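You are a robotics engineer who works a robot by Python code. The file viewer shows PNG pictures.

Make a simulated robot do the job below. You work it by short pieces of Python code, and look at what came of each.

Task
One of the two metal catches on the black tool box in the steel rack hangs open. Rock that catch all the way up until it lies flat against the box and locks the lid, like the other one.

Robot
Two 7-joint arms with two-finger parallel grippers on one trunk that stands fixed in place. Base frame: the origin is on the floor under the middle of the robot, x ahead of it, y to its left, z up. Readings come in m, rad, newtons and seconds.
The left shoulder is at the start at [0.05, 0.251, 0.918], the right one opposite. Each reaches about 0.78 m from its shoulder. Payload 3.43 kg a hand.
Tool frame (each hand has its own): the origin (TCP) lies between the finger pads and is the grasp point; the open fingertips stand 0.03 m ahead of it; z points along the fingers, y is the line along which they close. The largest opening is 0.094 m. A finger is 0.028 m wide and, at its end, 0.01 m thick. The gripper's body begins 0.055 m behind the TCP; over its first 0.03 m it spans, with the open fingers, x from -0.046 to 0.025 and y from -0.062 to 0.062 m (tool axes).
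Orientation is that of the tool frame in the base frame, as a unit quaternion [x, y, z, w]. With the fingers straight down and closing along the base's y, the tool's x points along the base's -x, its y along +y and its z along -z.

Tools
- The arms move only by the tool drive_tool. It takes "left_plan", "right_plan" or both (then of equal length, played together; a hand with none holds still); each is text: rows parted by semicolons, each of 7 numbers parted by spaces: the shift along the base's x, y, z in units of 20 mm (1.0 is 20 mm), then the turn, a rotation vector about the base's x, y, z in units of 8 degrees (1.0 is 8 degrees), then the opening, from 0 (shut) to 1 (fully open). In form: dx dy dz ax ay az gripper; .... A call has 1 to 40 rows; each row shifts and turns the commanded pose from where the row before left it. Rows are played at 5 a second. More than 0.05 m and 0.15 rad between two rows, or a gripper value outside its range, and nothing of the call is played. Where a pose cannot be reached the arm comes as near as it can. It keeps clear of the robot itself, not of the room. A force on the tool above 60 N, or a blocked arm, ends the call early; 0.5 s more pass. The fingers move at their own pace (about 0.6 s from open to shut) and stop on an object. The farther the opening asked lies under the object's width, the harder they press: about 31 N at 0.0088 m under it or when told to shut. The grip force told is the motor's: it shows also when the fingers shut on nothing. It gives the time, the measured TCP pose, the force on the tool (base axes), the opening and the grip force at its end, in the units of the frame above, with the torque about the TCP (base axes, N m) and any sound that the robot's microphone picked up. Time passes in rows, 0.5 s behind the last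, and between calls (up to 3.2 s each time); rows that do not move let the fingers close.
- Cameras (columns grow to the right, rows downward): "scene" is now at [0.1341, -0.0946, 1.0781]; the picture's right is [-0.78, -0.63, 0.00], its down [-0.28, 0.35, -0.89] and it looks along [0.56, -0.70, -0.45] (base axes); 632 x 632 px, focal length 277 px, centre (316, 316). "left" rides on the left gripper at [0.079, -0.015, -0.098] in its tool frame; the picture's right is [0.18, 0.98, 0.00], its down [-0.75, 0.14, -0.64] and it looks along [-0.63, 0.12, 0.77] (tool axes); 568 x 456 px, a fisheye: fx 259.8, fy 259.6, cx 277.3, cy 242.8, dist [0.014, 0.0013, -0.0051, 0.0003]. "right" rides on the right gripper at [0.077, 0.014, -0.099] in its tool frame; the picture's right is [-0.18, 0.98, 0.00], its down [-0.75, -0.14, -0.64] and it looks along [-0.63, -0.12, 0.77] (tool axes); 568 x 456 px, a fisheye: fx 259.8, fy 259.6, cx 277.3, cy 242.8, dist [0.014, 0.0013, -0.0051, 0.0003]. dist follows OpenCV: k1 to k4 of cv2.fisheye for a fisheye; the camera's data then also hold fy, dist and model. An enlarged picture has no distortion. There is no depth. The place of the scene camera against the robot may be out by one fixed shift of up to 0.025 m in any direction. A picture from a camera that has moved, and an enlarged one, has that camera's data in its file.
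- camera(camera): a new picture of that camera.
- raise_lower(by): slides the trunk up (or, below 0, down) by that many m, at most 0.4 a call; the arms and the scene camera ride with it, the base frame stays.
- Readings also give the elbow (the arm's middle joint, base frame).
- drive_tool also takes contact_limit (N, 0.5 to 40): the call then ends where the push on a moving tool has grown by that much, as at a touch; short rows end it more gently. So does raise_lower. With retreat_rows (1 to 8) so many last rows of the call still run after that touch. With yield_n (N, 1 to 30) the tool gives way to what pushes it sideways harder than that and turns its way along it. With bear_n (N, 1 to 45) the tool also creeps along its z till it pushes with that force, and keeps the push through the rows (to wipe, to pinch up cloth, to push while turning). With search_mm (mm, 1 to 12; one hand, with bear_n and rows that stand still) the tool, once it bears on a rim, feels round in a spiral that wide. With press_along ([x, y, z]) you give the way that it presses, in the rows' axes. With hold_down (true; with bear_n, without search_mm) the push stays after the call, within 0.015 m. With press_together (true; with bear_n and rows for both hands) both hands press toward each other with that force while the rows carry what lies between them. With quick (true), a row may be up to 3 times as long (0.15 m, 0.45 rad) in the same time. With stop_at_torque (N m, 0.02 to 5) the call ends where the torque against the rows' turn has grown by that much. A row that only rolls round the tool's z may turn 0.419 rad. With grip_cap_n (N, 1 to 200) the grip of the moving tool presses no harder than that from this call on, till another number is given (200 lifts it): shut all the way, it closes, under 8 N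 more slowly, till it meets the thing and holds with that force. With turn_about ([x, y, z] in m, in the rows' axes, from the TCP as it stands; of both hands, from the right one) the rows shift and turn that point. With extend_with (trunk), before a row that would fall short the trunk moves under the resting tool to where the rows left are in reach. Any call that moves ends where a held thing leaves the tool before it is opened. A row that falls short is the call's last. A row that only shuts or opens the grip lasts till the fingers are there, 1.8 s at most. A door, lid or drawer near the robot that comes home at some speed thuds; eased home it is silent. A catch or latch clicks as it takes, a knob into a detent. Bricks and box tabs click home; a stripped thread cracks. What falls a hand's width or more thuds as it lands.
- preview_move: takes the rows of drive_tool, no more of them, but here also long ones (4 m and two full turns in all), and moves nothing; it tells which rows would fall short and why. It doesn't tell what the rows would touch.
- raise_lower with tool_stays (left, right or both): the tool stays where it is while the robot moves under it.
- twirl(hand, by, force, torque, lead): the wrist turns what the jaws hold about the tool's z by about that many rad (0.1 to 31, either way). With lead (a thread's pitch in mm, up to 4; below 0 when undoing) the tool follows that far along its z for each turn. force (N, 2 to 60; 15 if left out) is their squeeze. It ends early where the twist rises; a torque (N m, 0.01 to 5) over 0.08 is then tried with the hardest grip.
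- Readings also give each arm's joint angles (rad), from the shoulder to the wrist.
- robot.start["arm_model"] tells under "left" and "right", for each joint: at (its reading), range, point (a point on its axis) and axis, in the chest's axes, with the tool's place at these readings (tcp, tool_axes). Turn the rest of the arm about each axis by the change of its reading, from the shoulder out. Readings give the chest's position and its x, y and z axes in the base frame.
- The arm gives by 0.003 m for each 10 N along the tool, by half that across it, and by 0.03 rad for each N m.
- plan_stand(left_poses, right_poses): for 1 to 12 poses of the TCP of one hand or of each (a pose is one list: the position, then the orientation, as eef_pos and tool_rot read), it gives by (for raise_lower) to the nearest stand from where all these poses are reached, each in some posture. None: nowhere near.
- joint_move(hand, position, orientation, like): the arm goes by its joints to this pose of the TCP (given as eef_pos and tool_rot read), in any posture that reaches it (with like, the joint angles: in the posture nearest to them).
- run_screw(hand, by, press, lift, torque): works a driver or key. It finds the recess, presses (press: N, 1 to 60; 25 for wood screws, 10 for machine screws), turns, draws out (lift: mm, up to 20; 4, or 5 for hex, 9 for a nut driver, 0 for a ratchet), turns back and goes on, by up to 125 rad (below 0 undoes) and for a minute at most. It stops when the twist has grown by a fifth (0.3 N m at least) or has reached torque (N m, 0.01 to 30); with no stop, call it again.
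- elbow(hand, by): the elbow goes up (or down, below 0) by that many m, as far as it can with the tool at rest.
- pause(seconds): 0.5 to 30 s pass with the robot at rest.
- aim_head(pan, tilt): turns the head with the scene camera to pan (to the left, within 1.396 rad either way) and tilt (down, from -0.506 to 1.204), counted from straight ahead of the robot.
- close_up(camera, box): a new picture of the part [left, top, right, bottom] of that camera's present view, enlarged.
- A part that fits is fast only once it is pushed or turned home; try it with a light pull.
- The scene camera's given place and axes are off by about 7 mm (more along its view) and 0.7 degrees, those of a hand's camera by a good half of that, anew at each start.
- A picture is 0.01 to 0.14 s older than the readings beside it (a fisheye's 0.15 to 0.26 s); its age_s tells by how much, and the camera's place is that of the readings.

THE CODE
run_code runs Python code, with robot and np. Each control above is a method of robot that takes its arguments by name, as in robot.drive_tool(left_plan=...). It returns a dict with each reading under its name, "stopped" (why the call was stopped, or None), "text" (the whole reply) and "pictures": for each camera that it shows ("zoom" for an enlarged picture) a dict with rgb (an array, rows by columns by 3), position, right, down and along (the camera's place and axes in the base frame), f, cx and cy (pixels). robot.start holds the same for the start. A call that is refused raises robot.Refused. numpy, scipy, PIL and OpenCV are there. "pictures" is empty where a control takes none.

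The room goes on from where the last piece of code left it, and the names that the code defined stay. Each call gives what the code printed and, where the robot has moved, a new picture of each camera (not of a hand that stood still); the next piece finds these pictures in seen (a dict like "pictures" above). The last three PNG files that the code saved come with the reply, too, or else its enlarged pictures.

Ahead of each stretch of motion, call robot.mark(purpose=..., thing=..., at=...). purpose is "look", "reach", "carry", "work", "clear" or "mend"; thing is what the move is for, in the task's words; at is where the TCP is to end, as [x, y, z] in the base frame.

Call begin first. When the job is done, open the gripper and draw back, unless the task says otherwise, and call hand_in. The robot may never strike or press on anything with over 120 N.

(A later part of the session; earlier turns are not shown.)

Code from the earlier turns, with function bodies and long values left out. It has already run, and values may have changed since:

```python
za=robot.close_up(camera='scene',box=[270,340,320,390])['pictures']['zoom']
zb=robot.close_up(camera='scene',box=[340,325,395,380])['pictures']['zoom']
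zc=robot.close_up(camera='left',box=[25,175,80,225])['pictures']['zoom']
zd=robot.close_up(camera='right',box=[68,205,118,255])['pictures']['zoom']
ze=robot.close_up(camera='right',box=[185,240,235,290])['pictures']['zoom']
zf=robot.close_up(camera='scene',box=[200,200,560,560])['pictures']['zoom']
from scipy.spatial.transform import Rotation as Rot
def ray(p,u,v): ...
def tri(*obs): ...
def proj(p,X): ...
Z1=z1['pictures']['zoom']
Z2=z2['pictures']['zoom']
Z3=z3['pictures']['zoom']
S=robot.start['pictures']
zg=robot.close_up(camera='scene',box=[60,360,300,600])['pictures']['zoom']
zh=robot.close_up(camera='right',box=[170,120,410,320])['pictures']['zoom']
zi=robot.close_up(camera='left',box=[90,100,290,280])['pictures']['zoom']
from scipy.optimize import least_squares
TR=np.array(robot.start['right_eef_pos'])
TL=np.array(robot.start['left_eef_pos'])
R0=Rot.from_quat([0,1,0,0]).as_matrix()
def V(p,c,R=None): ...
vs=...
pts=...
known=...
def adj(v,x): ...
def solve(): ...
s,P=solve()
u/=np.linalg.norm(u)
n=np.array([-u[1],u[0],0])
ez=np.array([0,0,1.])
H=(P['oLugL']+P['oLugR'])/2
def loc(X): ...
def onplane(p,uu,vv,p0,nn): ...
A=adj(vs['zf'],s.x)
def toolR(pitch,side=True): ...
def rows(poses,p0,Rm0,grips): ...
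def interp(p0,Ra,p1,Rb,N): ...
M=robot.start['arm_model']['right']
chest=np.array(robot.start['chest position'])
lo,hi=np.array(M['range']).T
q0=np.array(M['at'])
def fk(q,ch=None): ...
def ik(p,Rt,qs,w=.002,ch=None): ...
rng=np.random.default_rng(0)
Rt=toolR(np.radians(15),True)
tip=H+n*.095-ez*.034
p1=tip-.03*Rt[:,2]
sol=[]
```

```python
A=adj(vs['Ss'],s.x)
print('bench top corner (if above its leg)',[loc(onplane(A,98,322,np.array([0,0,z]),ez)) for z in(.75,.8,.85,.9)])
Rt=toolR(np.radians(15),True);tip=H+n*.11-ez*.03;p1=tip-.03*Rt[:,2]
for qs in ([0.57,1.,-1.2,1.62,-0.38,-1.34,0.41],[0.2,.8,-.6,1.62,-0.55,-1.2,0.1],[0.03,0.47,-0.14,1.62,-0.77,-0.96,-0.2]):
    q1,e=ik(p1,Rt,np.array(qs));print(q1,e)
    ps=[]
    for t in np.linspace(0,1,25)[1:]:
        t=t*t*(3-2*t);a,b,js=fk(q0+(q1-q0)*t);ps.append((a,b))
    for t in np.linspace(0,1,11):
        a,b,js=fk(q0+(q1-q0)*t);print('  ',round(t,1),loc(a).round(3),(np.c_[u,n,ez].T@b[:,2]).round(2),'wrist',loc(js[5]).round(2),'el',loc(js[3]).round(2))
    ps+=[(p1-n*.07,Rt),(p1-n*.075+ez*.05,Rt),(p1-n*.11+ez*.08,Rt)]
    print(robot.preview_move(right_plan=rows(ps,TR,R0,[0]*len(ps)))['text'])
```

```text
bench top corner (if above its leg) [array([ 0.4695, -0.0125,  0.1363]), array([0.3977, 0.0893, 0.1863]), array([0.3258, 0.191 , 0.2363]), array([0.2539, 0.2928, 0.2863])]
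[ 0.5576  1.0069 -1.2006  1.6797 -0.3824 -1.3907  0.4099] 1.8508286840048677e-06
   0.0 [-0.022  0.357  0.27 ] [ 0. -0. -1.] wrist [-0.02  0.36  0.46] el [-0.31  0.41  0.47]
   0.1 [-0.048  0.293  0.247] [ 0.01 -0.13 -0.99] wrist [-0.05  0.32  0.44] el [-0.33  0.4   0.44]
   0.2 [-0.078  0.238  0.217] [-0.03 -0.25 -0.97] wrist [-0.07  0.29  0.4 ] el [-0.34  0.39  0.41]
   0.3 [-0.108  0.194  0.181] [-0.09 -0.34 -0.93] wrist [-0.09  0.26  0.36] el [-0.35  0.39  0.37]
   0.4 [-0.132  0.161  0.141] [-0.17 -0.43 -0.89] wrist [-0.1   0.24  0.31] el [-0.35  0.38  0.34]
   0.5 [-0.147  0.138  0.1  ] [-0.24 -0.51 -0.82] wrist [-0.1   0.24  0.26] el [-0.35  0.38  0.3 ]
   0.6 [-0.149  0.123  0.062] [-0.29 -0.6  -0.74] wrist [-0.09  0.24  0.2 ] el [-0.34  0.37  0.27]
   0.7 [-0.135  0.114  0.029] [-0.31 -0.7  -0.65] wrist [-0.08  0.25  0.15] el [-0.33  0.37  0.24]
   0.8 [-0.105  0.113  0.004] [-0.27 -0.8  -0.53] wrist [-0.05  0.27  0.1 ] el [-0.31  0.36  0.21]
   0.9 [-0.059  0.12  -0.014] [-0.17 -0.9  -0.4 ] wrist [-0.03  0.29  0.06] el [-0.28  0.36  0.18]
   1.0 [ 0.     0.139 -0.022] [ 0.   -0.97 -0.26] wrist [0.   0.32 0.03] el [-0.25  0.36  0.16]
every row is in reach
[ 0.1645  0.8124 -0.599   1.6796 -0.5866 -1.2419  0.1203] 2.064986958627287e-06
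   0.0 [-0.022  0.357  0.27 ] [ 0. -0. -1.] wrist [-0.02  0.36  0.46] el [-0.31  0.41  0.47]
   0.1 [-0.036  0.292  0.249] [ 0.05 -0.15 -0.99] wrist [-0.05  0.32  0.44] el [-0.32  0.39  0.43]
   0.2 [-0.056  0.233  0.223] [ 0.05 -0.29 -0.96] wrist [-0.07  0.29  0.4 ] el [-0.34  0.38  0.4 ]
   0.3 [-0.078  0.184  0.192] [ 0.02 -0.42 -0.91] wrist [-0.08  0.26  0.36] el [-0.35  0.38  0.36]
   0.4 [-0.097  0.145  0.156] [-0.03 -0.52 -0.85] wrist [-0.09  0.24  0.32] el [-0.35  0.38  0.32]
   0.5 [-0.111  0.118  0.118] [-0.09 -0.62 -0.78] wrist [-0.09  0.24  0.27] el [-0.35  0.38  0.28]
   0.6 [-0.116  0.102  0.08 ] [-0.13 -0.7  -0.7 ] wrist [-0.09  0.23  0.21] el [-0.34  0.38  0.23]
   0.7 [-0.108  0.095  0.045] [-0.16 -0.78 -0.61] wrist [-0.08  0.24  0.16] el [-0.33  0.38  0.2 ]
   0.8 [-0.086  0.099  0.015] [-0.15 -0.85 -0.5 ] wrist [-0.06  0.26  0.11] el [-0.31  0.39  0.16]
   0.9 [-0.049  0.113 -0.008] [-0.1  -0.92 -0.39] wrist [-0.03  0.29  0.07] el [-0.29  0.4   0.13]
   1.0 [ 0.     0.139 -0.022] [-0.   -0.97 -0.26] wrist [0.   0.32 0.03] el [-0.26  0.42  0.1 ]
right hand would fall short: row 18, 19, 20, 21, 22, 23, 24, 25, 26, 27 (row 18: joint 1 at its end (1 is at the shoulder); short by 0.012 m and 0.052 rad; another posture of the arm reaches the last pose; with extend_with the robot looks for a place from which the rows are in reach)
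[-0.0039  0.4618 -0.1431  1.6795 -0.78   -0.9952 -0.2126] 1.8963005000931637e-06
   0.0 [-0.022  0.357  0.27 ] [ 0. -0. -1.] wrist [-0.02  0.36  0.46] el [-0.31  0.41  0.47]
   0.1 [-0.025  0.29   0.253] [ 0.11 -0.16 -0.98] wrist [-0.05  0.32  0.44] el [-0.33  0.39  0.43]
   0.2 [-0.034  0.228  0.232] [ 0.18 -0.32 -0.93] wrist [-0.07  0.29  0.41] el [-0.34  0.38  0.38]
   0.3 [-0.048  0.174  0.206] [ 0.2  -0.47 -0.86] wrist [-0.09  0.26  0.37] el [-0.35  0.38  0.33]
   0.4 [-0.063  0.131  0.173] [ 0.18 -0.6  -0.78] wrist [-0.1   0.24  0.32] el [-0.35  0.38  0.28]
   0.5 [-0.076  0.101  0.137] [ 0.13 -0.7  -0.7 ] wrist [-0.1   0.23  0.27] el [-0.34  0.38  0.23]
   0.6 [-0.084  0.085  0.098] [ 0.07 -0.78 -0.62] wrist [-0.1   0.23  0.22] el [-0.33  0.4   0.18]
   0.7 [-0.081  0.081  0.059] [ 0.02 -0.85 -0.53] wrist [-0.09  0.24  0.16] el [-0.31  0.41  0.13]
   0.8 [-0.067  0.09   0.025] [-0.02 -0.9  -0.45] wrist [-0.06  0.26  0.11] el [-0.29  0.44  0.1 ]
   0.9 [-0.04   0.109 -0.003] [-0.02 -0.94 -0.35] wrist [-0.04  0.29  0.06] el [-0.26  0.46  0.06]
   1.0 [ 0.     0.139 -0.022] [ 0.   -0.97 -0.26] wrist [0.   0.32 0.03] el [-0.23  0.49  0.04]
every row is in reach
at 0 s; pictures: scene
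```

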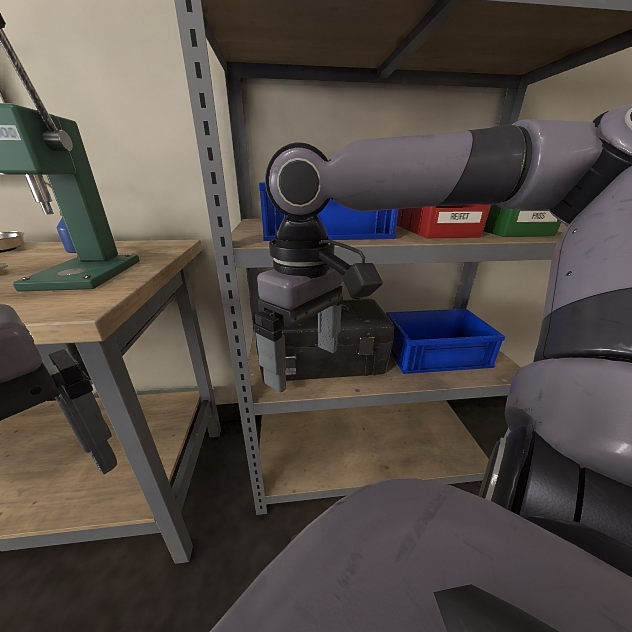

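```python
q1,e=ik(p1,Rt,np.array([0.1,.7,-.45,1.68,-0.65,-1.15,0.]))
robot.mark(purpose='reach',thing='open catch of the black tool box',at=p1.tolist())
r=robot.joint_move(hand='right',position=p1.tolist(),orientation=Rot.from_matrix(Rt).as_quat().tolist(),like=q1.tolist())
print(r['text']);print(p1,q1)
```

```text
time_s: 4.1
left_eef_pos: [0.3344, -0.0621, 0.9067]
left_tool_rot: [0.0, 1.0, 0.0, 0.0]
left_ft_force: [-0.1, 0.1, -0.7]
left_torque: [0.0, -0.03, 0.0]
left_gripper_width: 0.0941
left_gripper_force: 0.1
left_joint angles: [1.728, -0.115, -1.127, 1.478, 1.7, -2.005, 1.656]
left_elbow: [0.3358, 0.1981, 0.9723]
right_eef_pos: [0.484, -0.4684, 0.5911]
right_tool_rot: [-0.304, 0.734, -0.562, 0.231]
right_ft_force: [-0.1, 0.4, 0.1]
right_torque: [0.04, 0.0, -0.04]
right_gripper_width: 0.0938
right_gripper_force: 0.0
right_joint angles: [0.073, 0.689, -0.408, 1.677, -0.667, -1.159, -0.002]
right_elbow: [0.0835, -0.431, 0.6885]
trunk travel left (down, up): [-0.134, 0.298]
chest position: [-0.0001, 0.0, 0.9194]
chest axes: [[1.0, 0.0, 0.0], [0.0, 1.0, 0.0], [0.0, 0.0, 1.0]]
head pan, tilt: [-0.895, 0.469]
[ 0.4833 -0.4689  0.5915] [ 0.0838  0.7091 -0.4329  1.6796 -0.6548 -1.1707  0.0139]
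at 4 s; pictures: scene, right
```

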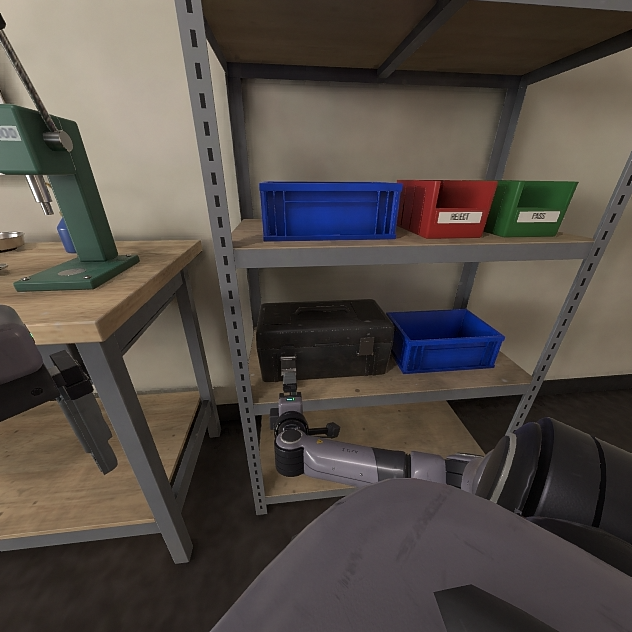

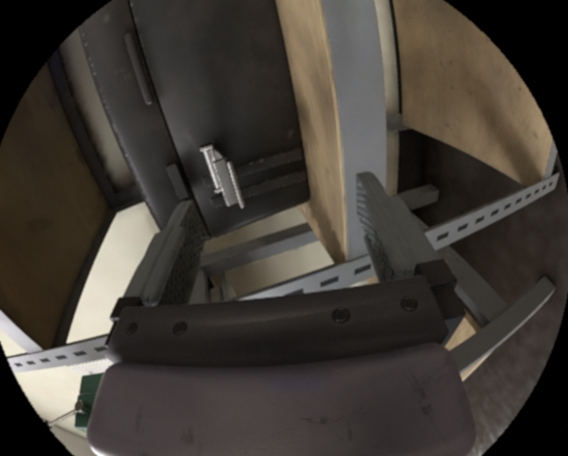

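```python
r1=r
zj=robot.close_up(camera='right',box=[160,125,265,230])['pictures']['zoom']
zk=robot.close_up(camera='scene',box=[245,285,405,415])['pictures']['zoom']
zl=robot.close_up(camera='scene',box=[262,338,317,393])['pictures']['zoom']
Rm1=Rot.from_quat(r['right_tool_rot']).as_matrix()
vs['zj']=V(zj,'r',Rm1);vs['zk']=V(zk,'s');vs['zl']=V(zl,'s')
for k in ('oTipR','oTipL','oHookR','oHookL','oLugR','oLugL','keepR'): print(k,proj(adj(vs['zj'],s.x),P[k]),proj(adj(vs['zl'],s.x),P[k]))
```

```text
oTipR [427.2676 169.428 ] [393.5206 417.2605]
oTipL [493.5347 401.8058] [224.1821 428.5124]
oHookR [341.1223 174.5177] [390.4309 350.5834]
oHookL [416.7876 399.8785] [220.6245 361.1584]
oLugR [301.2702  98.3723] [391.8619 233.7002]
oLugL [377.9183 322.4047] [211.8648 243.2822]
keepR [ 89.0118 173.8462] [367.9799  78.8783]
at 4 s; pictures: 027_zoom.png, 028_zoom.png, 029_zoom.png
```

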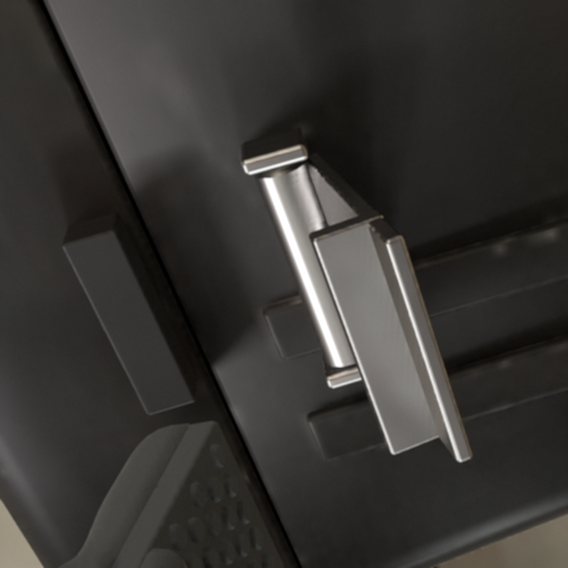

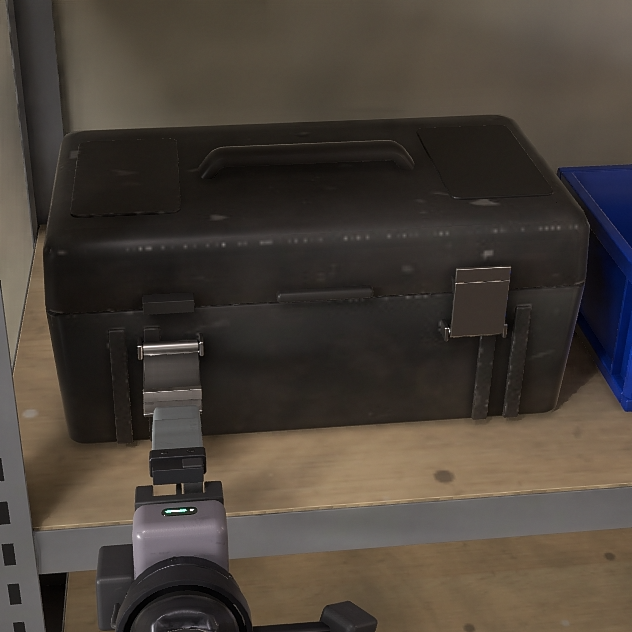

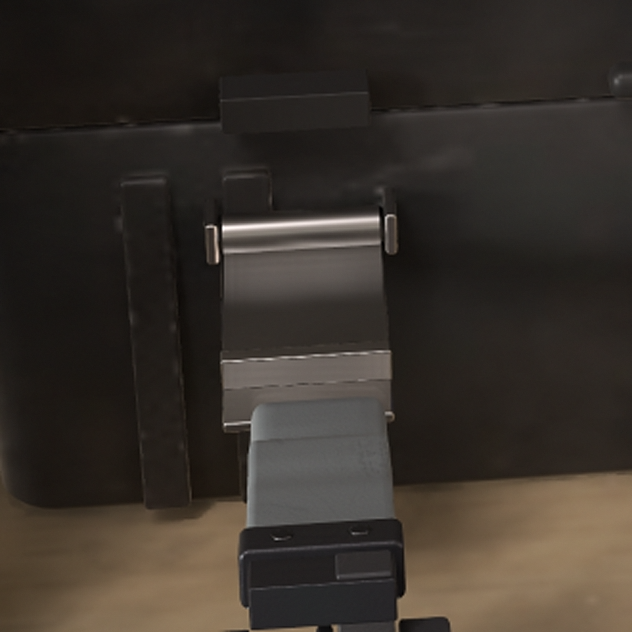

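```python
print({a:b for a,b in zj.items() if a!='rgb'})
pts['oTipR']+=[('zj',394,238),('zl',393,417)]
pts['oTipL']+=[('zj',464,460),('zl',223,428)]
pts['oHookR']+=[('zj',311,237),('zl',390,351)]
pts['oHookL']+=[('zj',392,454),('zl',221,361)]
pts['oLugR']+=[('zj',275,159),('zl',391,234)]
pts['oLugL']+=[('zj',353,376),('zl',212,244)]
pts['keepR']=[('za',303,72),('zj',63,244),('zl',368,91)]
pts['keepL']=[('zj',148,414),('zl',220,99)]
pts['keepRb']=[('zj',113,230),('zl',368,125)]
pts['ribLtop']=[('zj',313,415),('zl',167,179),('ze',222,438)]
pts['knot']+=[('zk',444,476)];pts['spot']+=[('zk',30,413)]
pts['cTR']+=[('zk',511,267)];pts['cTL']+=[('zk',456,269)]
s,P=solve()
print(s.cost,s.x[:18].reshape(3,6))
for k in P: print(k,loc(P[k]),[np.round(proj(adj(vs[a],s.x),P[k])-[uu,vv],1).tolist() for a,uu,vv in pts[k]])
print(loc(r1['right_eef_pos']))
```

```text
{'position': array([ 0.3589, -0.4509,  0.6037]), 'right': array([-0.0507,  0.3106, -0.9492]), 'down': array([0.1213, 0.9453, 0.3028]), 'along': array([ 0.9913, -0.0998, -0.0856]), 'f': 1196.9, 'cx': 624.0, 'cy': 626.7, 'age_s': 0.178}
26.426120458205006 [[-0.0229 -0.0134  0.0044 -0.0024  0.0077  0.0131]
 [-0.0062 -0.0019 -0.0055 -0.0069  0.0009 -0.014 ]
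 [ 0.0027 -0.0005 -0.0012  0.0012  0.0034 -0.0154]]
cTR [-0.2393  0.0071  0.0607] [[0.5, -0.5], [0.2, -0.1], [0.1, -0.5]]
cTL [-0.1996  0.0079  0.0608] [[0.7, 0.1], [0.3, 0.4], [0.8, 0.5]]
cBL [-0.201   0.0043  0.0005] [[0.5, -0.5], [0.2, -0.1]]
cBR [-0.24    0.0045  0.0005] [[-2.3, 1.1], [-0.5, -0.0]]
cLugL [-0.1966  0.0082  0.0056] [[0.7, 0.3], [0.1, 0.2]]
cLugR [-0.2408  0.0072  0.0056] [[-0.0, -0.4], [0.1, -0.1]]
ribR [-0.2619 -0.0005 -0.0818] [[0.0, -0.0], [0.0, 0.0]]
ribR2 [-0.2378 -0.0029 -0.0841] [[-1.1, 0.2], [-0.3, -0.2]]
oTipR [-0.0156  0.0615 -0.0104] [[-0.4, 1.9], [-1.4, 0.5], [0.5, 0.2], [0.6, -0.5]]
oHookR [-0.0157  0.052   0.0016] [[1.1, -1.3], [-0.1, -0.5], [0.7, 0.5], [1.2, -1.0]]
oLugR [-0.0172  0.0112  0.0056] [[-0.3, 0.8], [0.4, 0.3], [-0.1, -0.2], [0.8, -0.3]]
keepR [-0.012   0.0094  0.0463] [[-3.4, 1.3], [-0.6, -0.9], [-2.6, 0.6]]
oTipL [ 0.0236  0.0614 -0.0109] [[-0.4, 0.2], [-0.5, 0.3], [0.5, 0.8], [2.1, -0.6]]
oHookL [0.024  0.0515 0.0008] [[-0.6, 0.9], [0.7, -1.1], [-0.2, 0.3], [0.6, -0.2]]
oLugL [0.0266 0.0108 0.0053] [[0.6, -0.0], [0.3, -0.2], [-0.3, -0.2], [0.6, -1.2]]
ribL [ 0.0473  0.0041 -0.0815] [[0.0, -0.1], [-0.0, 0.2]]
knot [-0.1914  0.0527 -0.0893] [[-0.0, 0.2], [-0.6, -0.5], [0.0, 1.3], [-0.1, 0.1]]
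spot [ 0.1188 -0.0471 -0.0895] [[1.2, -0.8], [0.8, 0.1], [0.3, -0.0]]
footL [ 0.1414  0.0822 -0.6131] [[0.3, 0.5], [-1.3, 0.4], [0.6, 0.4]]
footR [ 0.1037  0.0825 -0.6133] [[0.4, 0.1], [-0.5, 0.1], [0.8, 0.3]]
knot2 [ 0.0053  0.0772 -0.5049] [[-0.3, 0.2], [-0.1, 0.8], [-0.0, -0.6]]
bench [ 0.3397  0.1993 -0.6136] [[-0.4, -0.1], [-0.6, 0.7], [0.5, -1.2]]
shelfL [ 0.1029  0.0792 -0.0892] [[0.7, 0.9], [-0.3, 0.2], [0.2, 0.7]]
keepL [0.0233 0.0094 0.0459] [[-0.3, -0.4], [-2.2, 1.1]]
keepRb [-0.0122  0.0101  0.0371] [[-0.1, -0.1], [-0.6, 0.3]]
ribLtop [ 0.0379 -0.0012  0.0169] [[-0.7, -1.5], [-2.0, -1.1], [2.5, -0.9]]
[ 0.0008  0.1388 -0.0226]
at 4 s; pictures: none, as the robot has not moved
```

```python
def W(a,b,c): return H+u*a+n*b+ez*c
cur=p1.copy()
p2=W(.004,.046,-.037)-.03*Rt[:,2]
ps=[]
for t in np.linspace(0,1,12)[1:]:
    t=t**1.3;t=t*t*(3-2*t);ps.append((cur+(p2-cur)*t,Rt))
robot.mark(purpose='reach',thing='open catch of the black tool box',at=p2.tolist())
r=robot.drive_tool(right_plan=rows(ps,cur,Rt,[0]*len(ps)),contact_limit=6)
print(r['text']);print(loc(r['right_eef_pos']),loc(p2));cur=p2.copy();r2=r
zm=robot.close_up(camera='right',box=[130,90,330,290])['pictures']['zoom']
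zn=robot.close_up(camera='scene',box=[262,338,317,393])['pictures']['zoom']
```

```text
time_s: 8.6
left_eef_pos: [0.3345, -0.062, 0.9068]
left_tool_rot: [0.0, 1.0, 0.0, 0.0]
left_ft_force: [0.4, -0.9, -0.1]
left_torque: [0.02, -0.02, 0.01]
left_gripper_width: 0.0941
left_gripper_force: 0.1
left_joint angles: [1.728, -0.115, -1.126, 1.478, 1.7, -2.005, 1.656]
left_elbow: [0.3358, 0.1981, 0.9723]
right_eef_pos: [0.5296, -0.5095, 0.5845]
right_tool_rot: [-0.304, 0.734, -0.562, 0.231]
right_ft_force: [-0.4, -0.3, -0.2]
right_torque: [-0.03, -0.02, 0.0]
right_gripper_width: 0.0001
right_gripper_force: 22.7
right_joint angles: [0.232, 0.668, -0.412, 1.415, -0.642, -0.99, 0.005]
right_elbow: [0.1216, -0.4288, 0.6915]
right joints allow a turn about the tool's z of: [3.84, -3.491]
trunk travel left (down, up): [-0.134, 0.298]
chest position: [-0.0001, 0.0, 0.9193]
chest axes: [[1.0, 0.0, -0.0001], [0.0, 1.0, 0.0], [0.0001, 0.0, 1.0]]
head pan, tilt: [-0.895, 0.469]
[ 0.004   0.0775 -0.0292] [ 0.004   0.075  -0.0292]
at 9 s; pictures: scene, right, 031_zoom.png, 032_zoom.png
```

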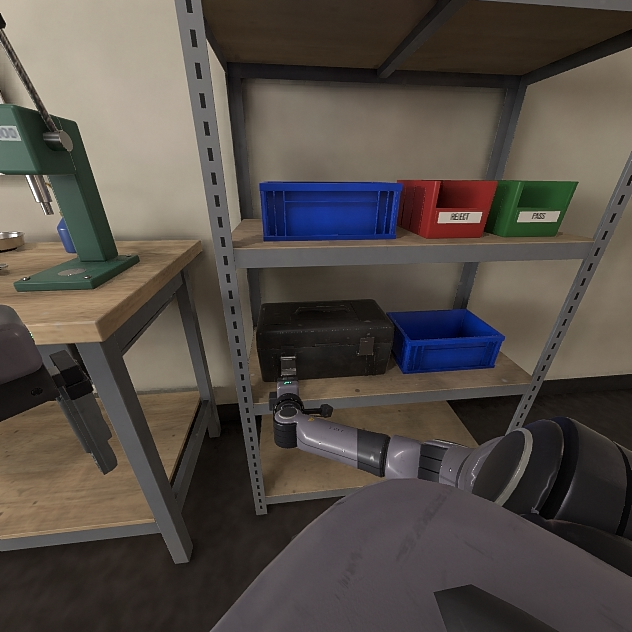

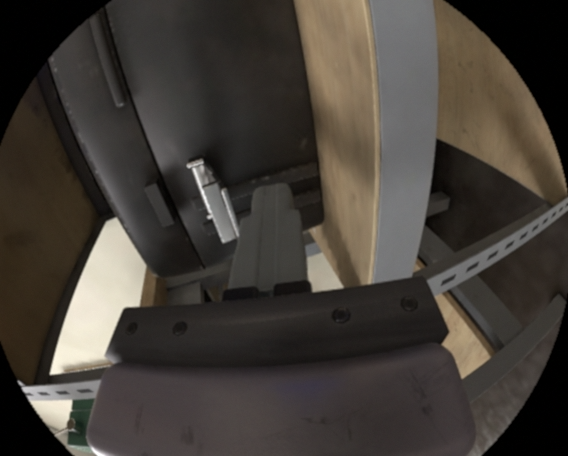

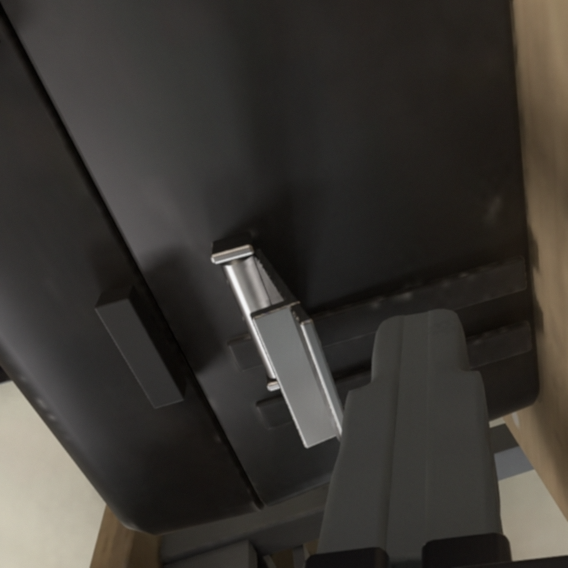

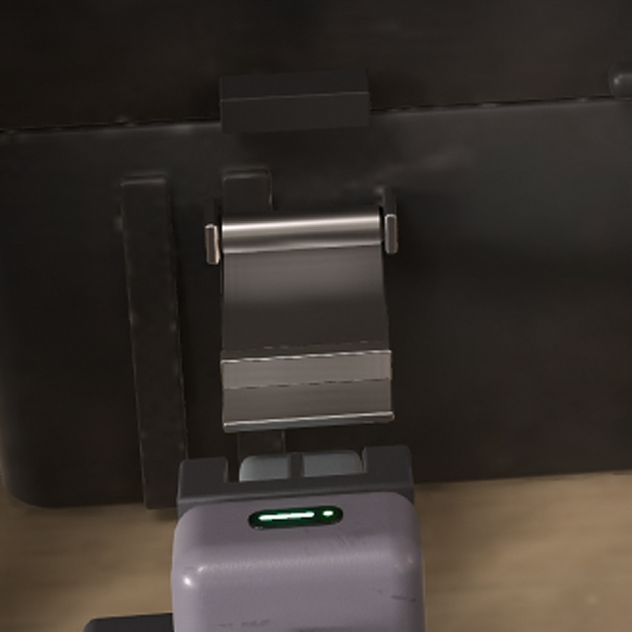

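```python
vs['zm']=V(zm,'r',Rm1);vs['zn']=V(zn,'s')
print(Rm1.T@(zm['position']-r2['right_eef_pos']),Rm1.T@(zm['position']-p2),Rm1.T@(zj['position']-p1))
new={'oTipR':(305,322),'oHookR':(251,315),'oHookL':(305,447),'oLugR':(232,254),'keepR':(95,308),'keepL':(155,408),'keepRb':(129,298),'ribLtop':(259,402)}
for k,v in new.items():
    print(k,proj(adj(vs['zm'],s.x),P[k]),v);pts[k]+=[('zm',*v)]
print('finger',proj(adj(vs['zm'],s.x),p2+Rt@[.014,0,.03]),proj(adj(vs['zm'],s.x),p2+Rt@[.014,-.01,.03]),proj(adj(vs['zm'],s.x),p2+Rt@[.014,.01,.03]))
s,P=solve()
print(s.cost,s.x[:18].reshape(3,6))
for k in P:
    if k[0] in 'ock': print(k,loc(P[k]),[np.round(proj(adj(vs[a],s.x),P[k])-[uu,vv],1).tolist() for a,uu,vv in pts[k]])
A=adj(vs['zm'],s.x)
for px in [(415,313),(385,320),(376,338),(371,382),(348,392),(452,311),(471,371),(481,372),(320,552),(402,317),(428,311)]:
    X=onplane(A,*px,p2+Rt@[.0135,0,0],u);print(px,Rt.T@(X-p2),loc(X))
for px in [(298,303),(312,320),(253,254),(258,254),(224,267),(252,316)]:
    print(px,loc(onplane(A,*px,P['oTipR'],u)))
```

```text
[ 0.0762  0.0151 -0.0991] [ 0.0763  0.0157 -0.1016] [ 0.0755  0.0147 -0.1002]
oTipR [309.3889 346.4306] (305, 322)
oHookR [253.3289 341.6824] (251, 315)
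oHookL [309.1778 468.9707] (305, 447)
oLugR [233.7675 274.7191] (232, 254)
keepR [ 96.575  328.8368] (95, 308)
keepL [156.8852 427.33  ] (155, 408)
keepRb [129.2677 320.2118] (129, 298)
ribLtop [261.8532 418.914 ] (259, 402)
finger [415.5931 307.857 ] [375.7986 314.1087] [455.9859 301.5113]
127.86838428350579 [[-0.0222 -0.0099  0.0111 -0.0033  0.0201  0.0104]
 [-0.0066 -0.0005 -0.0092 -0.0067  0.0134 -0.0133]
 [ 0.0034  0.002  -0.0076  0.0022  0.0181 -0.0147]]
cTR [-0.2455  0.0038  0.0585] [[1.2, -0.8], [0.4, -0.1], [0.3, -0.5]]
cTL [-0.2049  0.0051  0.0586] [[0.6, 0.1], [0.2, 0.4], [0.8, 0.5]]
cBL [-0.2061  0.0045 -0.0007] [[0.6, -0.5], [0.2, -0.0]]
cBR [-0.2458  0.0042 -0.0007] [[-1.6, 0.9], [-0.4, -0.0]]
cLugL [-0.2014  0.0091  0.0051] [[0.8, -0.1], [0.2, 0.1]]
cLugR [-0.2464  0.0076  0.005 ] [[0.6, -0.9], [0.2, -0.1]]
oTipR [-0.0186  0.0645 -0.011 ] [[-1.7, 2.6], [-0.6, 0.9], [-0.9, -4.1], [-0.7, 0.2], [2.0, 15.9]]
oHookR [-0.0185  0.055   0.0012] [[-0.4, -0.7], [0.4, -0.2], [-0.1, -2.0], [-0.1, -0.4], [0.5, 19.7]]
oLugR [-0.0205  0.0141  0.0052] [[-0.3, 0.6], [-1.2, 0.1], [0.2, -0.6], [0.8, -0.5], [0.9, 16.3]]
keepR [-0.0153  0.0124  0.0463] [[-1.2, 0.6], [-0.5, -2.7], [-0.7, -0.2], [0.6, 15.6]]
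oTipL [ 0.021   0.0651 -0.0115] [[0.5, -0.1], [0.8, 0.4], [-0.9, -0.5], [0.2, 1.0]]
oHookL [0.0213 0.0549 0.0003] [[-0.7, 1.0], [1.0, -0.8], [-1.7, -1.3], [-0.7, 0.3], [2.0, 17.1]]
oLugL [0.0237 0.0141 0.0047] [[-0.2, -0.2], [-0.4, -0.1], [0.2, 0.4], [-0.0, -0.9]]
knot [-0.1966  0.0557 -0.0895] [[0.0, 0.2], [-0.4, -0.2], [-0.1, 1.0], [-0.0, 0.1]]
knot2 [-0.0026  0.0852 -0.5064] [[-0.2, 0.3], [-0.1, 1.6], [0.0, -1.0]]
keepL [0.0203 0.0123 0.0457] [[-0.5, -1.7], [-0.9, -0.0], [0.8, 15.1]]
keepRb [-0.0153  0.0129  0.037 ] [[0.4, -1.1], [0.2, -0.7], [-0.3, 17.4]]
(415, 313) [0.0135 0.0013 0.0284] [-0.0095  0.0479 -0.0379]
(385, 320) [ 0.0135 -0.0064  0.027 ] [-0.0095  0.0472 -0.0301]
(376, 338) [ 0.0135 -0.008   0.0181] [-0.0095  0.0554 -0.0262]
(371, 382) [ 0.0135 -0.0076 -0.0016] [-0.0095  0.0746 -0.0215]
(348, 392) [ 0.0135 -0.0124 -0.0043] [-0.0095  0.0759 -0.0162]
(452, 311) [0.0135 0.0108 0.0262] [-0.0095  0.0524 -0.0464]
(471, 371) [ 0.0135  0.0141 -0.003 ] [-0.0095  0.0815 -0.0421]
(481, 372) [ 0.0135  0.0162 -0.0039] [-0.0095  0.0829 -0.0438]
(320, 552) [ 0.0135 -0.0116 -0.0489] [-0.0095  0.1192 -0.0053]
(402, 317) [ 0.0135 -0.002   0.0272] [-0.0095  0.0482 -0.0344]
(428, 311) [0.0135 0.0047 0.0283] [-0.0095  0.0488 -0.0411]
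(298, 303) [-0.0186  0.0442 -0.0106]
(312, 320) [-0.0186  0.0561 -0.0129]
(253, 254) [-0.0186 -0.0018 -0.0001]
(258, 254) [-0.0186 -0.0006 -0.0016]
(224, 267) [-0.0186  0.0032  0.0087]
(252, 316) [-0.0186  0.0446  0.0009]
at 9 s; pictures: none, as the robot has not moved
```

```python
def solve2(free):
    names=list(pts);X0=[P.get(k) if k in P else tri(*[(vs[a][0],uu,vv) for a,uu,vv in pts[k]])[0] for k in names]
    nf=len(free)
    def views(x):
        A={k:adj(v,x) for k,v in vs.items()}
        for j,g in enumerate(free):
            d=x[18+6*j:24+6*j];dR=Rot.from_rotvec(d[3:]).as_matrix()
            for k in g:
                A[k]['position']=A[k]['position']+d[:3]
                for a in('right','down','along'):A[k][a]=dR@A[k][a]
        return A
    def res(x):
        A=views(x);r=[];Q=dict(zip(names,x[18+6*nf:].reshape(-1,3)))
        for k in names:
            for a,uu,vv in pts[k]: r+=list((proj(A[a],Q[k])-[uu,vv])/max(1.5,A[a]['f']*0.0008))
        B={k:adj(v,x) for k,v in vs.items()}
        for X,ob in known:
            for a,uu,vv in ob: r+=list((proj(B[a],X)-[uu,vv])/(B[a]['f']*.003/np.linalg.norm(X-B[a]['position'])))
        r+=list(x[:3]/.016)+list(x[3:6]/.008)+list(x[6:9]/.004)+list(x[9:12]/.008)+list(x[12:15]/.003)+list(x[15:18]/.005)
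        for j in range(nf): r+=list(x[18+6*j:21+6*j]/.003)+list(x[21+6*j:24+6*j]/.006)
        r+=[Q[k][2]/.003 for k in('footL','footR','bench')]
        r+=[(Q[a][2]-Q[b][2])/.0005 for a,b in(('cTR','cTL'),('cBL','cBR'),('oTipR','oTipL'),('oLugR','oLugL'),('oLugR','cLugL'),('cLugR','cLugL'),('knot','spot'),('knot','shelfL'),('oHookR','oHookL'),('keepR','keepL'))]
        r+=list((Q['keepR']-Q['keepRb'])[:2]/.0005)
        return np.array(r)
    o=least_squares(res,np.r_[np.zeros(18+6*nf),np.ravel(X0)],x_scale=.01,loss='soft_l1')
    return o,dict(zip(names,o.x[18+6*nf:].reshape(-1,3))),views(o.x)
free=[('Z3','zd','ze','zh','Sr'),('zj',),('zm',)]
s,P,AV=solve2(free)
print(s.cost,s.x[:36].reshape(-1,6));B=np.c_[u,n,ez]
print('offsets',[B.T@s.x[18+6*j:21+6*j] for j in range(3)])
for k in P:
    if k[0] in 'ock': print(k,loc(P[k]),[np.round(proj(AV[a],P[k])-[uu,vv],1).tolist() for a,uu,vv in pts[k]])
d=s.x[30:33]
for px in [(415,313),(385,320),(376,338),(371,382),(348,392),(452,311)]:
    X=onplane(AV['zm'],*px,p2+d+Rt@[.0135,0,0],u);print(px,loc(X))
for px in [(298,303),(312,320),(253,254),(258,254),(224,267),(252,316)]:
    print(px,loc(onplane(AV['zm'],*px,P['oTipR'],u)))
zo=robot.close_up(camera='right',box=[170,140,300,270])['pictures']['zoom']
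print({a:b for a,b in zo.items() if a!='rgb'},{a:b for a,b in zm.items() if a!='rgb'})
```

```text
14.42725571139929 [[-0.0217 -0.0108  0.0021 -0.006   0.0019  0.0035]
 [-0.0063 -0.0016 -0.0033 -0.0024 -0.0053 -0.0097]
 [ 0.0015 -0.     -0.0003  0.0031  0.0016 -0.0005]
 [ 0.      0.0009 -0.0004 -0.0031 -0.003   0.0041]
 [-0.0009 -0.0024 -0.0016  0.0032 -0.0002 -0.0079]
 [-0.0015  0.0016 -0.0009 -0.0021  0.0006 -0.0008]]
offsets [array([ 0.0007,  0.0006, -0.0004]), array([-0.0023, -0.0011, -0.0016]), array([ 0.0001,  0.0022, -0.0009])]
cTR [-0.2435  0.0037  0.0599] [[0.3, -0.5], [0.2, -0.2], [-0.0, -0.5]]
cTL [-0.2035  0.004   0.06  ] [[0.1, 0.2], [0.1, 0.3], [0.6, 0.5]]
cBL [-0.2047  0.0007 -0.0002] [[0.2, -0.5], [0.1, -0.1]]
cBR [-0.2439  0.0012 -0.0002] [[-2.3, 1.0], [-0.6, -0.1]]
cLugL [-0.2004  0.0042  0.0047] [[0.4, 0.5], [0.0, 0.2]]
cLugR [-0.2449  0.0038  0.0047] [[-0.1, -0.4], [0.0, -0.1]]
oTipR [-0.0177  0.0563 -0.0114] [[-1.3, 3.0], [-0.4, 0.5], [-0.6, 0.2], [-0.3, 0.6], [0.3, -0.8]]
oHookR [-0.018   0.0463  0.0006] [[0.7, -1.3], [0.1, -0.3], [0.8, -0.4], [0.9, -1.0], [-0.3, 1.3]]
oLugR [-0.02    0.005   0.0047] [[-0.6, 0.6], [0.2, 0.2], [-0.2, 0.0], [0.5, -0.4], [-0.3, -0.1]]
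keepR [-0.0154  0.0039  0.046 ] [[-0.8, 0.9], [-0.3, 0.0], [-0.3, 0.1], [0.2, -0.3]]
oTipL [ 0.0218  0.0563 -0.0114] [[-0.2, -0.1], [-0.3, 0.6], [0.3, 0.3], [0.9, 0.0]]
oHookL [0.022  0.0464 0.0005] [[-1.0, 0.8], [0.3, -1.0], [-0.3, 0.3], [-0.1, 0.0], [0.6, 0.1]]
oLugL [0.0242 0.005  0.0049] [[0.2, -0.1], [-0.1, -0.4], [0.5, -0.1], [-0.2, -0.9]]
knot [-0.1943  0.0492 -0.0901] [[-0.1, 0.2], [-0.6, -0.4], [0.1, 0.8], [-0.1, 0.0]]
knot2 [ 0.0038  0.0683 -0.5088] [[-0.1, 0.2], [-0.0, 0.9], [0.0, -0.6]]
keepL [0.0201 0.0039 0.0459] [[-0.0, 0.1], [-0.1, 0.1], [-0.1, -0.2]]
keepRb [-0.0154  0.0039  0.0365] [[0.7, -0.2], [0.9, -1.0], [-0.7, 0.5]]
(415, 313) [-0.0094  0.0508 -0.0364]
(385, 320) [-0.0094  0.0499 -0.0291]
(376, 338) [-0.0094  0.0573 -0.0254]
(371, 382) [-0.0094  0.0751 -0.021 ]
(348, 392) [-0.0094  0.0762 -0.0159]
(452, 311) [-0.0094  0.0551 -0.0445]
(298, 303) [-0.0177  0.0456 -0.0106]
(312, 320) [-0.0177  0.0567 -0.0129]
(253, 254) [-0.0177  0.0027 -0.0007]
(258, 254) [-0.0177  0.0039 -0.0021]
(224, 267) [-0.0177  0.0069  0.0078]
(252, 316) [-0.0177  0.0455  0.0004]
{'position': array([ 0.4053, -0.4927,  0.5961]), 'right': array([-0.0509,  0.3105, -0.9492]), 'down': array([0.1214, 0.9454, 0.3027]), 'along': array([ 0.9913, -0.0999, -0.0858]), 'f': 1024.4, 'cx': 473.2, 'cy': 453.9, 'age_s': 0.196} {'position': array([ 0.4053, -0.4927,  0.5961]), 'right': array([-0.0509,  0.3105, -0.9492]), 'down': array([0.1214, 0.9454, 0.3027]), 'along': array([ 0.9913, -0.0999, -0.0858]), 'f': 590.1, 'cx': 430.4, 'cy': 446.5, 'age_s': 0.196}
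at 9 s; pictures: 034_zoom.png
```

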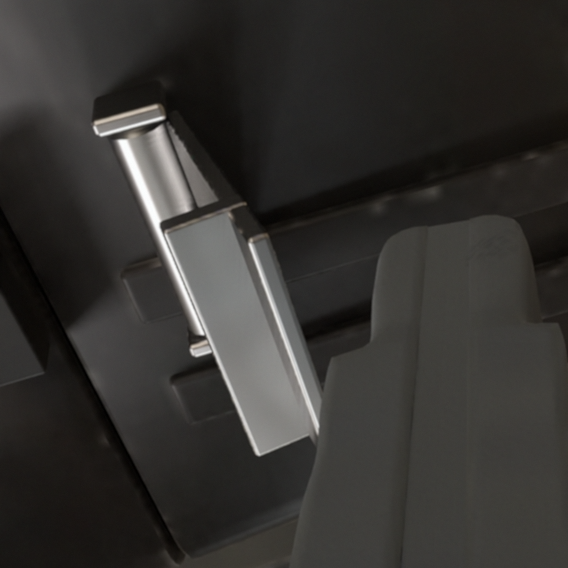

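```python
hn,hz=0.0,0.005;coff=Rt@np.array([0,-.0035,.024])
def arc(th,rad=.044,dn=-.003):
    th=np.radians(th)
    return W(.003,hn+dn+rad*np.sin(th)+.0105*np.cos(th),hz+rad*np.cos(th)-.0105*np.sin(th))-coff
a0=arc(96)
path=[cur+(a0-cur)*t+n*(-.002*np.sin(np.pi*t)) for t in (.15,.35,.57,.79)]+[arc(t) for t in np.linspace(96,0,19)]
print(np.array([loc(p+coff) for p in path]))
robot.mark(purpose='work',thing='open catch of the black tool box',at=path[-1].tolist())
r=robot.drive_tool(right_plan=rows([(p,Rt) for p in path],cur,Rt,[0]*len(path)),contact_limit=14)
print(r['text']);print(loc(r['right_eef_pos']+coff),B.T@r['right_ft_force']);r3=r
zp=robot.close_up(camera='right',box=[190,110,390,310])['pictures']['zoom']
zq=robot.close_up(camera='scene',box=[245,285,405,415])['pictures']['zoom']
```

```text
[[ 0.0038  0.0483 -0.0288]
 [ 0.0036  0.0452 -0.0244]
 [ 0.0034  0.0425 -0.0195]
 [ 0.0032  0.0408 -0.0147]
 [ 0.003   0.0397 -0.01  ]
 [ 0.003   0.0409 -0.006 ]
 [ 0.003   0.0417 -0.0019]
 [ 0.003   0.0422  0.0023]
 [ 0.003   0.0422  0.0065]
 [ 0.003   0.0419  0.0107]
 [ 0.003   0.0411  0.0149]
 [ 0.003   0.04    0.0189]
 [ 0.003   0.0386  0.0229]
 [ 0.003   0.0367  0.0266]
 [ 0.003   0.0345  0.0302]
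 [ 0.003   0.032   0.0336]
 [ 0.003   0.0292  0.0367]
 [ 0.003   0.0261  0.0396]
 [ 0.003   0.0228  0.0422]
 [ 0.003   0.0192  0.0444]
 [ 0.003   0.0155  0.0463]
 [ 0.003   0.0115  0.0478]
 [ 0.003   0.0075  0.049 ]]
time_s: 13.7
left_eef_pos: [0.3345, -0.062, 0.9068]
left_tool_rot: [0.0, 1.0, 0.0, 0.0]
left_ft_force: [0.1, -0.1, 0.2]
left_torque: [0.01, -0.01, 0.01]
left_gripper_width: 0.0941
left_gripper_force: 0.0
left_joint angles: [1.728, -0.115, -1.126, 1.478, 1.702, -2.005, 1.656]
left_elbow: [0.3358, 0.1981, 0.9723]
right_eef_pos: [0.5617, -0.542, 0.6646]
right_tool_rot: [-0.304, 0.733, -0.562, 0.233]
right_ft_force: [-1.4, 1.2, -1.3]
right_torque: [0.08, 0.01, 0.0]
right_gripper_width: 0.0001
right_gripper_force: 22.3
right_joint angles: [0.363, 0.756, -0.36, 1.463, -0.422, -1.002, -0.215]
right_elbow: [0.1468, -0.4508, 0.721]
right joints allow a turn about the tool's z of: [4.363, -3.316]
trunk travel left (down, up): [-0.134, 0.298]
chest position: [-0.0001, 0.0, 0.9193]
chest axes: [[1.0, 0.0, -0.0001], [0.0, 1.0, 0.0], [0.0001, 0.0, 1.0]]
head pan, tilt: [-0.895, 0.469]
heard: click
[0.0037 0.0078 0.048 ] [-0.1419  1.8384 -1.3   ]
at 14 s; pictures: scene, right, 036_zoom.png, 037_zoom.png
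```

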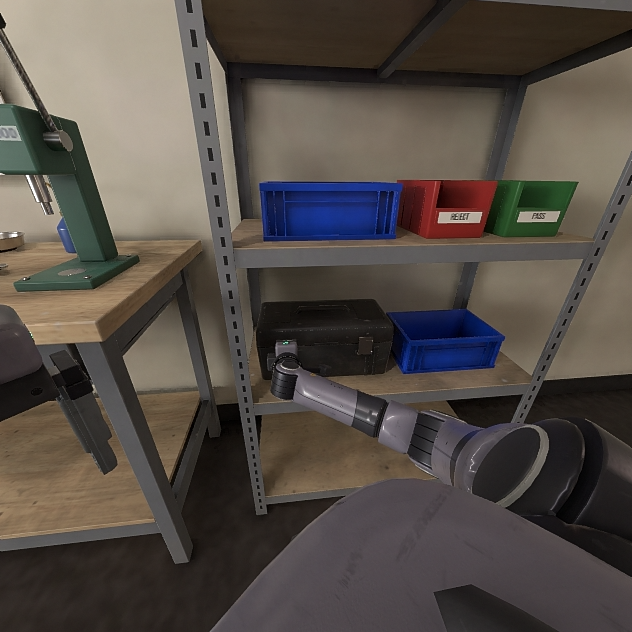

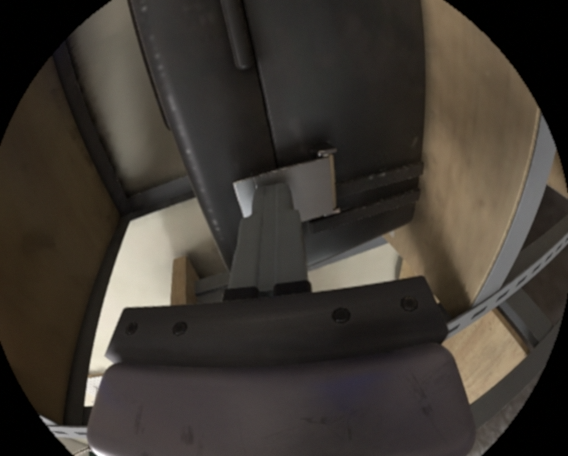

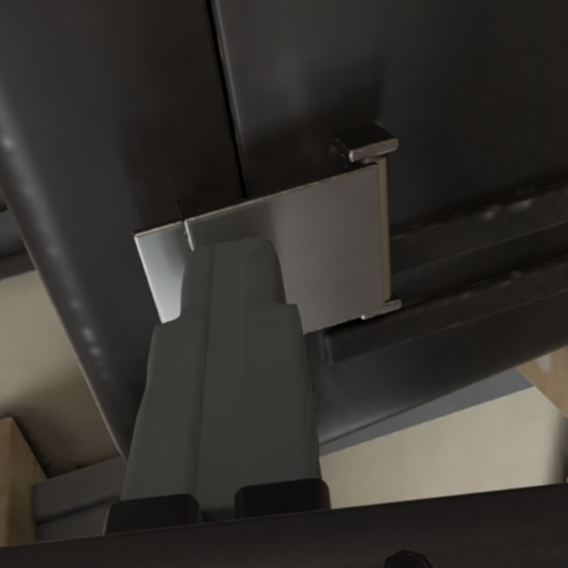

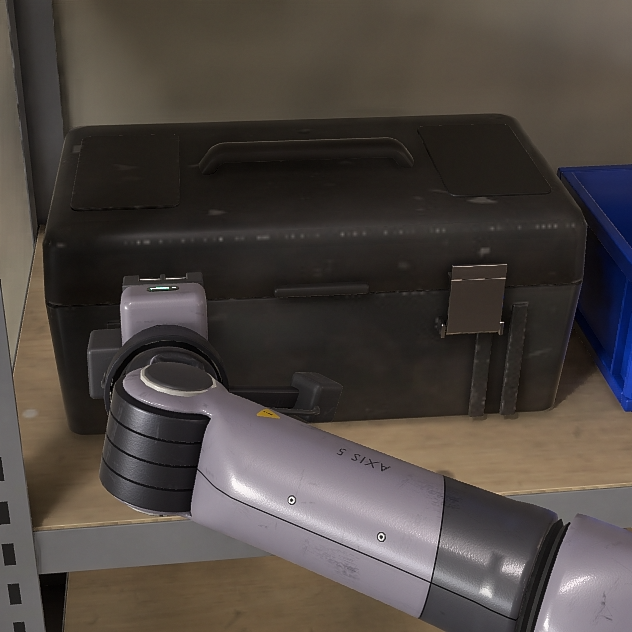

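```python
Rm3=Rot.from_quat(r3['right_tool_rot']).as_matrix()
Ap=adj(V(zp,'r',Rm3),s.x);Aq=adj(V(zq,'s'),s.x)
Lc=(P['cLugR']+P['cLugL'])/2;Lo=(P['oLugR']+P['oLugL'])/2
def mv(X,x): return Rot.from_rotvec(ez*x[2]).apply(X-Lo)+Lo+u*x[0]+n*x[1]
def flap(X,a):
    h=Lo-n*.005;return Rot.from_rotvec(-u*a).apply(X-Lc+Lo-h)+h
def res(x):
    A=dict(Ap);A['position']=Ap['position']+x[4:7]
    r=[proj(A,mv(P['oLugR'],x))-[374,150],proj(A,mv(P['oLugL'],x))-[382,309],proj(A,mv(flap(Lc+B@[-.0198,0,.0553],x[3]),x))-[135,235],proj(A,mv(flap(Lc+B@[-.0198,-.003,-.004],x[3]),x))-[377,164],
       proj(Aq,mv(P['cTR'],x))-[507,264],proj(Aq,mv(P['cTL'],x))-[452,266]]
    return np.r_[np.ravel(r),x[4:7]/.002]
o=least_squares(res,np.zeros(7),x_scale=.01);print(o.x,np.degrees(o.x[2:4]),o.fun.round(1))
zr=robot.close_up(camera='right',box=[222,125,347,235])['pictures']['zoom']
zs=robot.close_up(camera='right',box=[228,152,288,202])['pictures']['zoom']
```

```text
[ 0.0021 -0.0083 -0.019  -0.0026  0.0005 -0.0017 -0.0017] [-1.0872 -0.1507] [-3.5  5.2 -4.   5.4  2.7 -2.1  4.3 -7.9 -0.4  0.1  0.2  0.5  0.3 -0.9
 -0.9]
at 14 s; pictures: 039_zoom.png, 040_zoom.png
```

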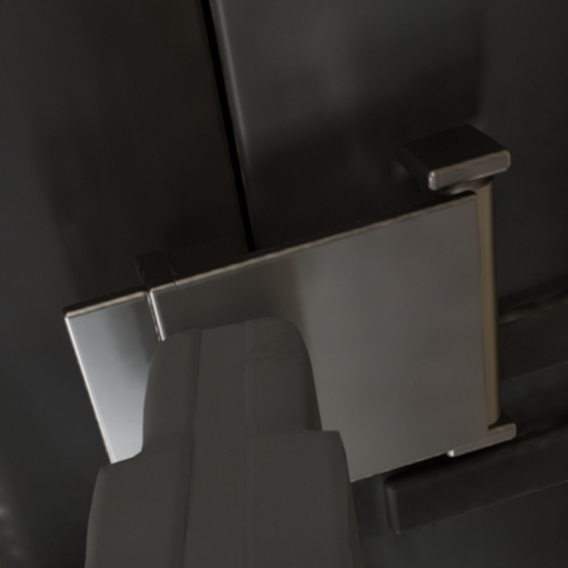

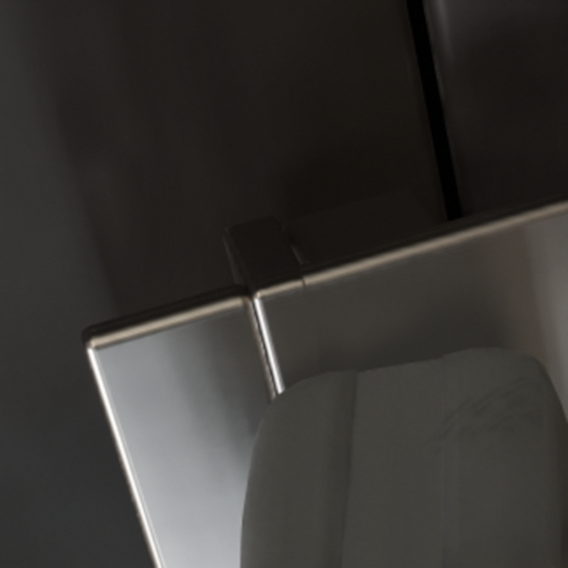

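```python
cur=path[-1].copy();p4=cur+n*.135
ps=interp(cur,Rt,p4,Rt,9)
robot.mark(purpose='clear',thing='catch of the black tool box',at=p4.tolist())
r=robot.drive_tool(right_plan=rows(ps,cur,Rt,[0,0,0,1,1,1,1,1,1]))
print(r['text'])
zt=robot.close_up(camera='scene',box=[245,285,405,415])['pictures']['zoom']
zu=robot.close_up(camera='scene',box=[262,325,317,380])['pictures']['zoom']
zv=robot.close_up(camera='right',box=[210,70,350,210])['pictures']['zoom']
Au=adj(V(zu,'s'),s.x)
print([proj(Au,mv(P[k]-Lc+Lo,o.x)) for k in('cTL','cTR','cBL','cBR','cLugL','cLugR')])
```

```text
time_s: 16.0
left_eef_pos: [0.3344, -0.062, 0.9068]
left_tool_rot: [0.0, 1.0, 0.0, 0.0]
left_ft_force: [0.5, -1.0, 0.4]
left_torque: [-0.01, -0.01, 0.01]
left_gripper_width: 0.0941
left_gripper_force: 0.1
left_joint angles: [1.728, -0.115, -1.126, 1.478, 1.702, -2.005, 1.656]
left_elbow: [0.3364, 0.1986, 0.9742]
right_eef_pos: [0.4653, -0.4471, 0.6648]
right_tool_rot: [-0.304, 0.733, -0.561, 0.234]
right_ft_force: [-0.1, 0.4, 0.7]
right_torque: [0.0, -0.02, 0.0]
right_gripper_width: 0.0943
right_gripper_force: 0.1
right_joint angles: [0.058, 0.773, -0.367, 1.97, -0.538, -1.356, -0.162]
right_elbow: [0.0808, -0.4539, 0.7015]
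right joints allow a turn about the tool's z of: [2.618, -3.316]
trunk travel left (down, up): [-0.134, 0.298]
chest position: [-0.0001, 0.0, 0.919]
chest axes: [[1.0, 0.0, 0.0], [0.0, 1.0, 0.0], [0.0, 0.0, 1.0]]
head pan, tilt: [-0.895, 0.469]
[array([203.5956, 181.7485]), array([369.9072, 174.3282]), array([221.7111, 379.6104]), array([378.7537, 373.5806]), array([202.8455, 372.4741]), array([382.0859, 363.2265])]
at 16 s; pictures: scene, right, 042_zoom.png, 043_zoom.png, 044_zoom.png
```

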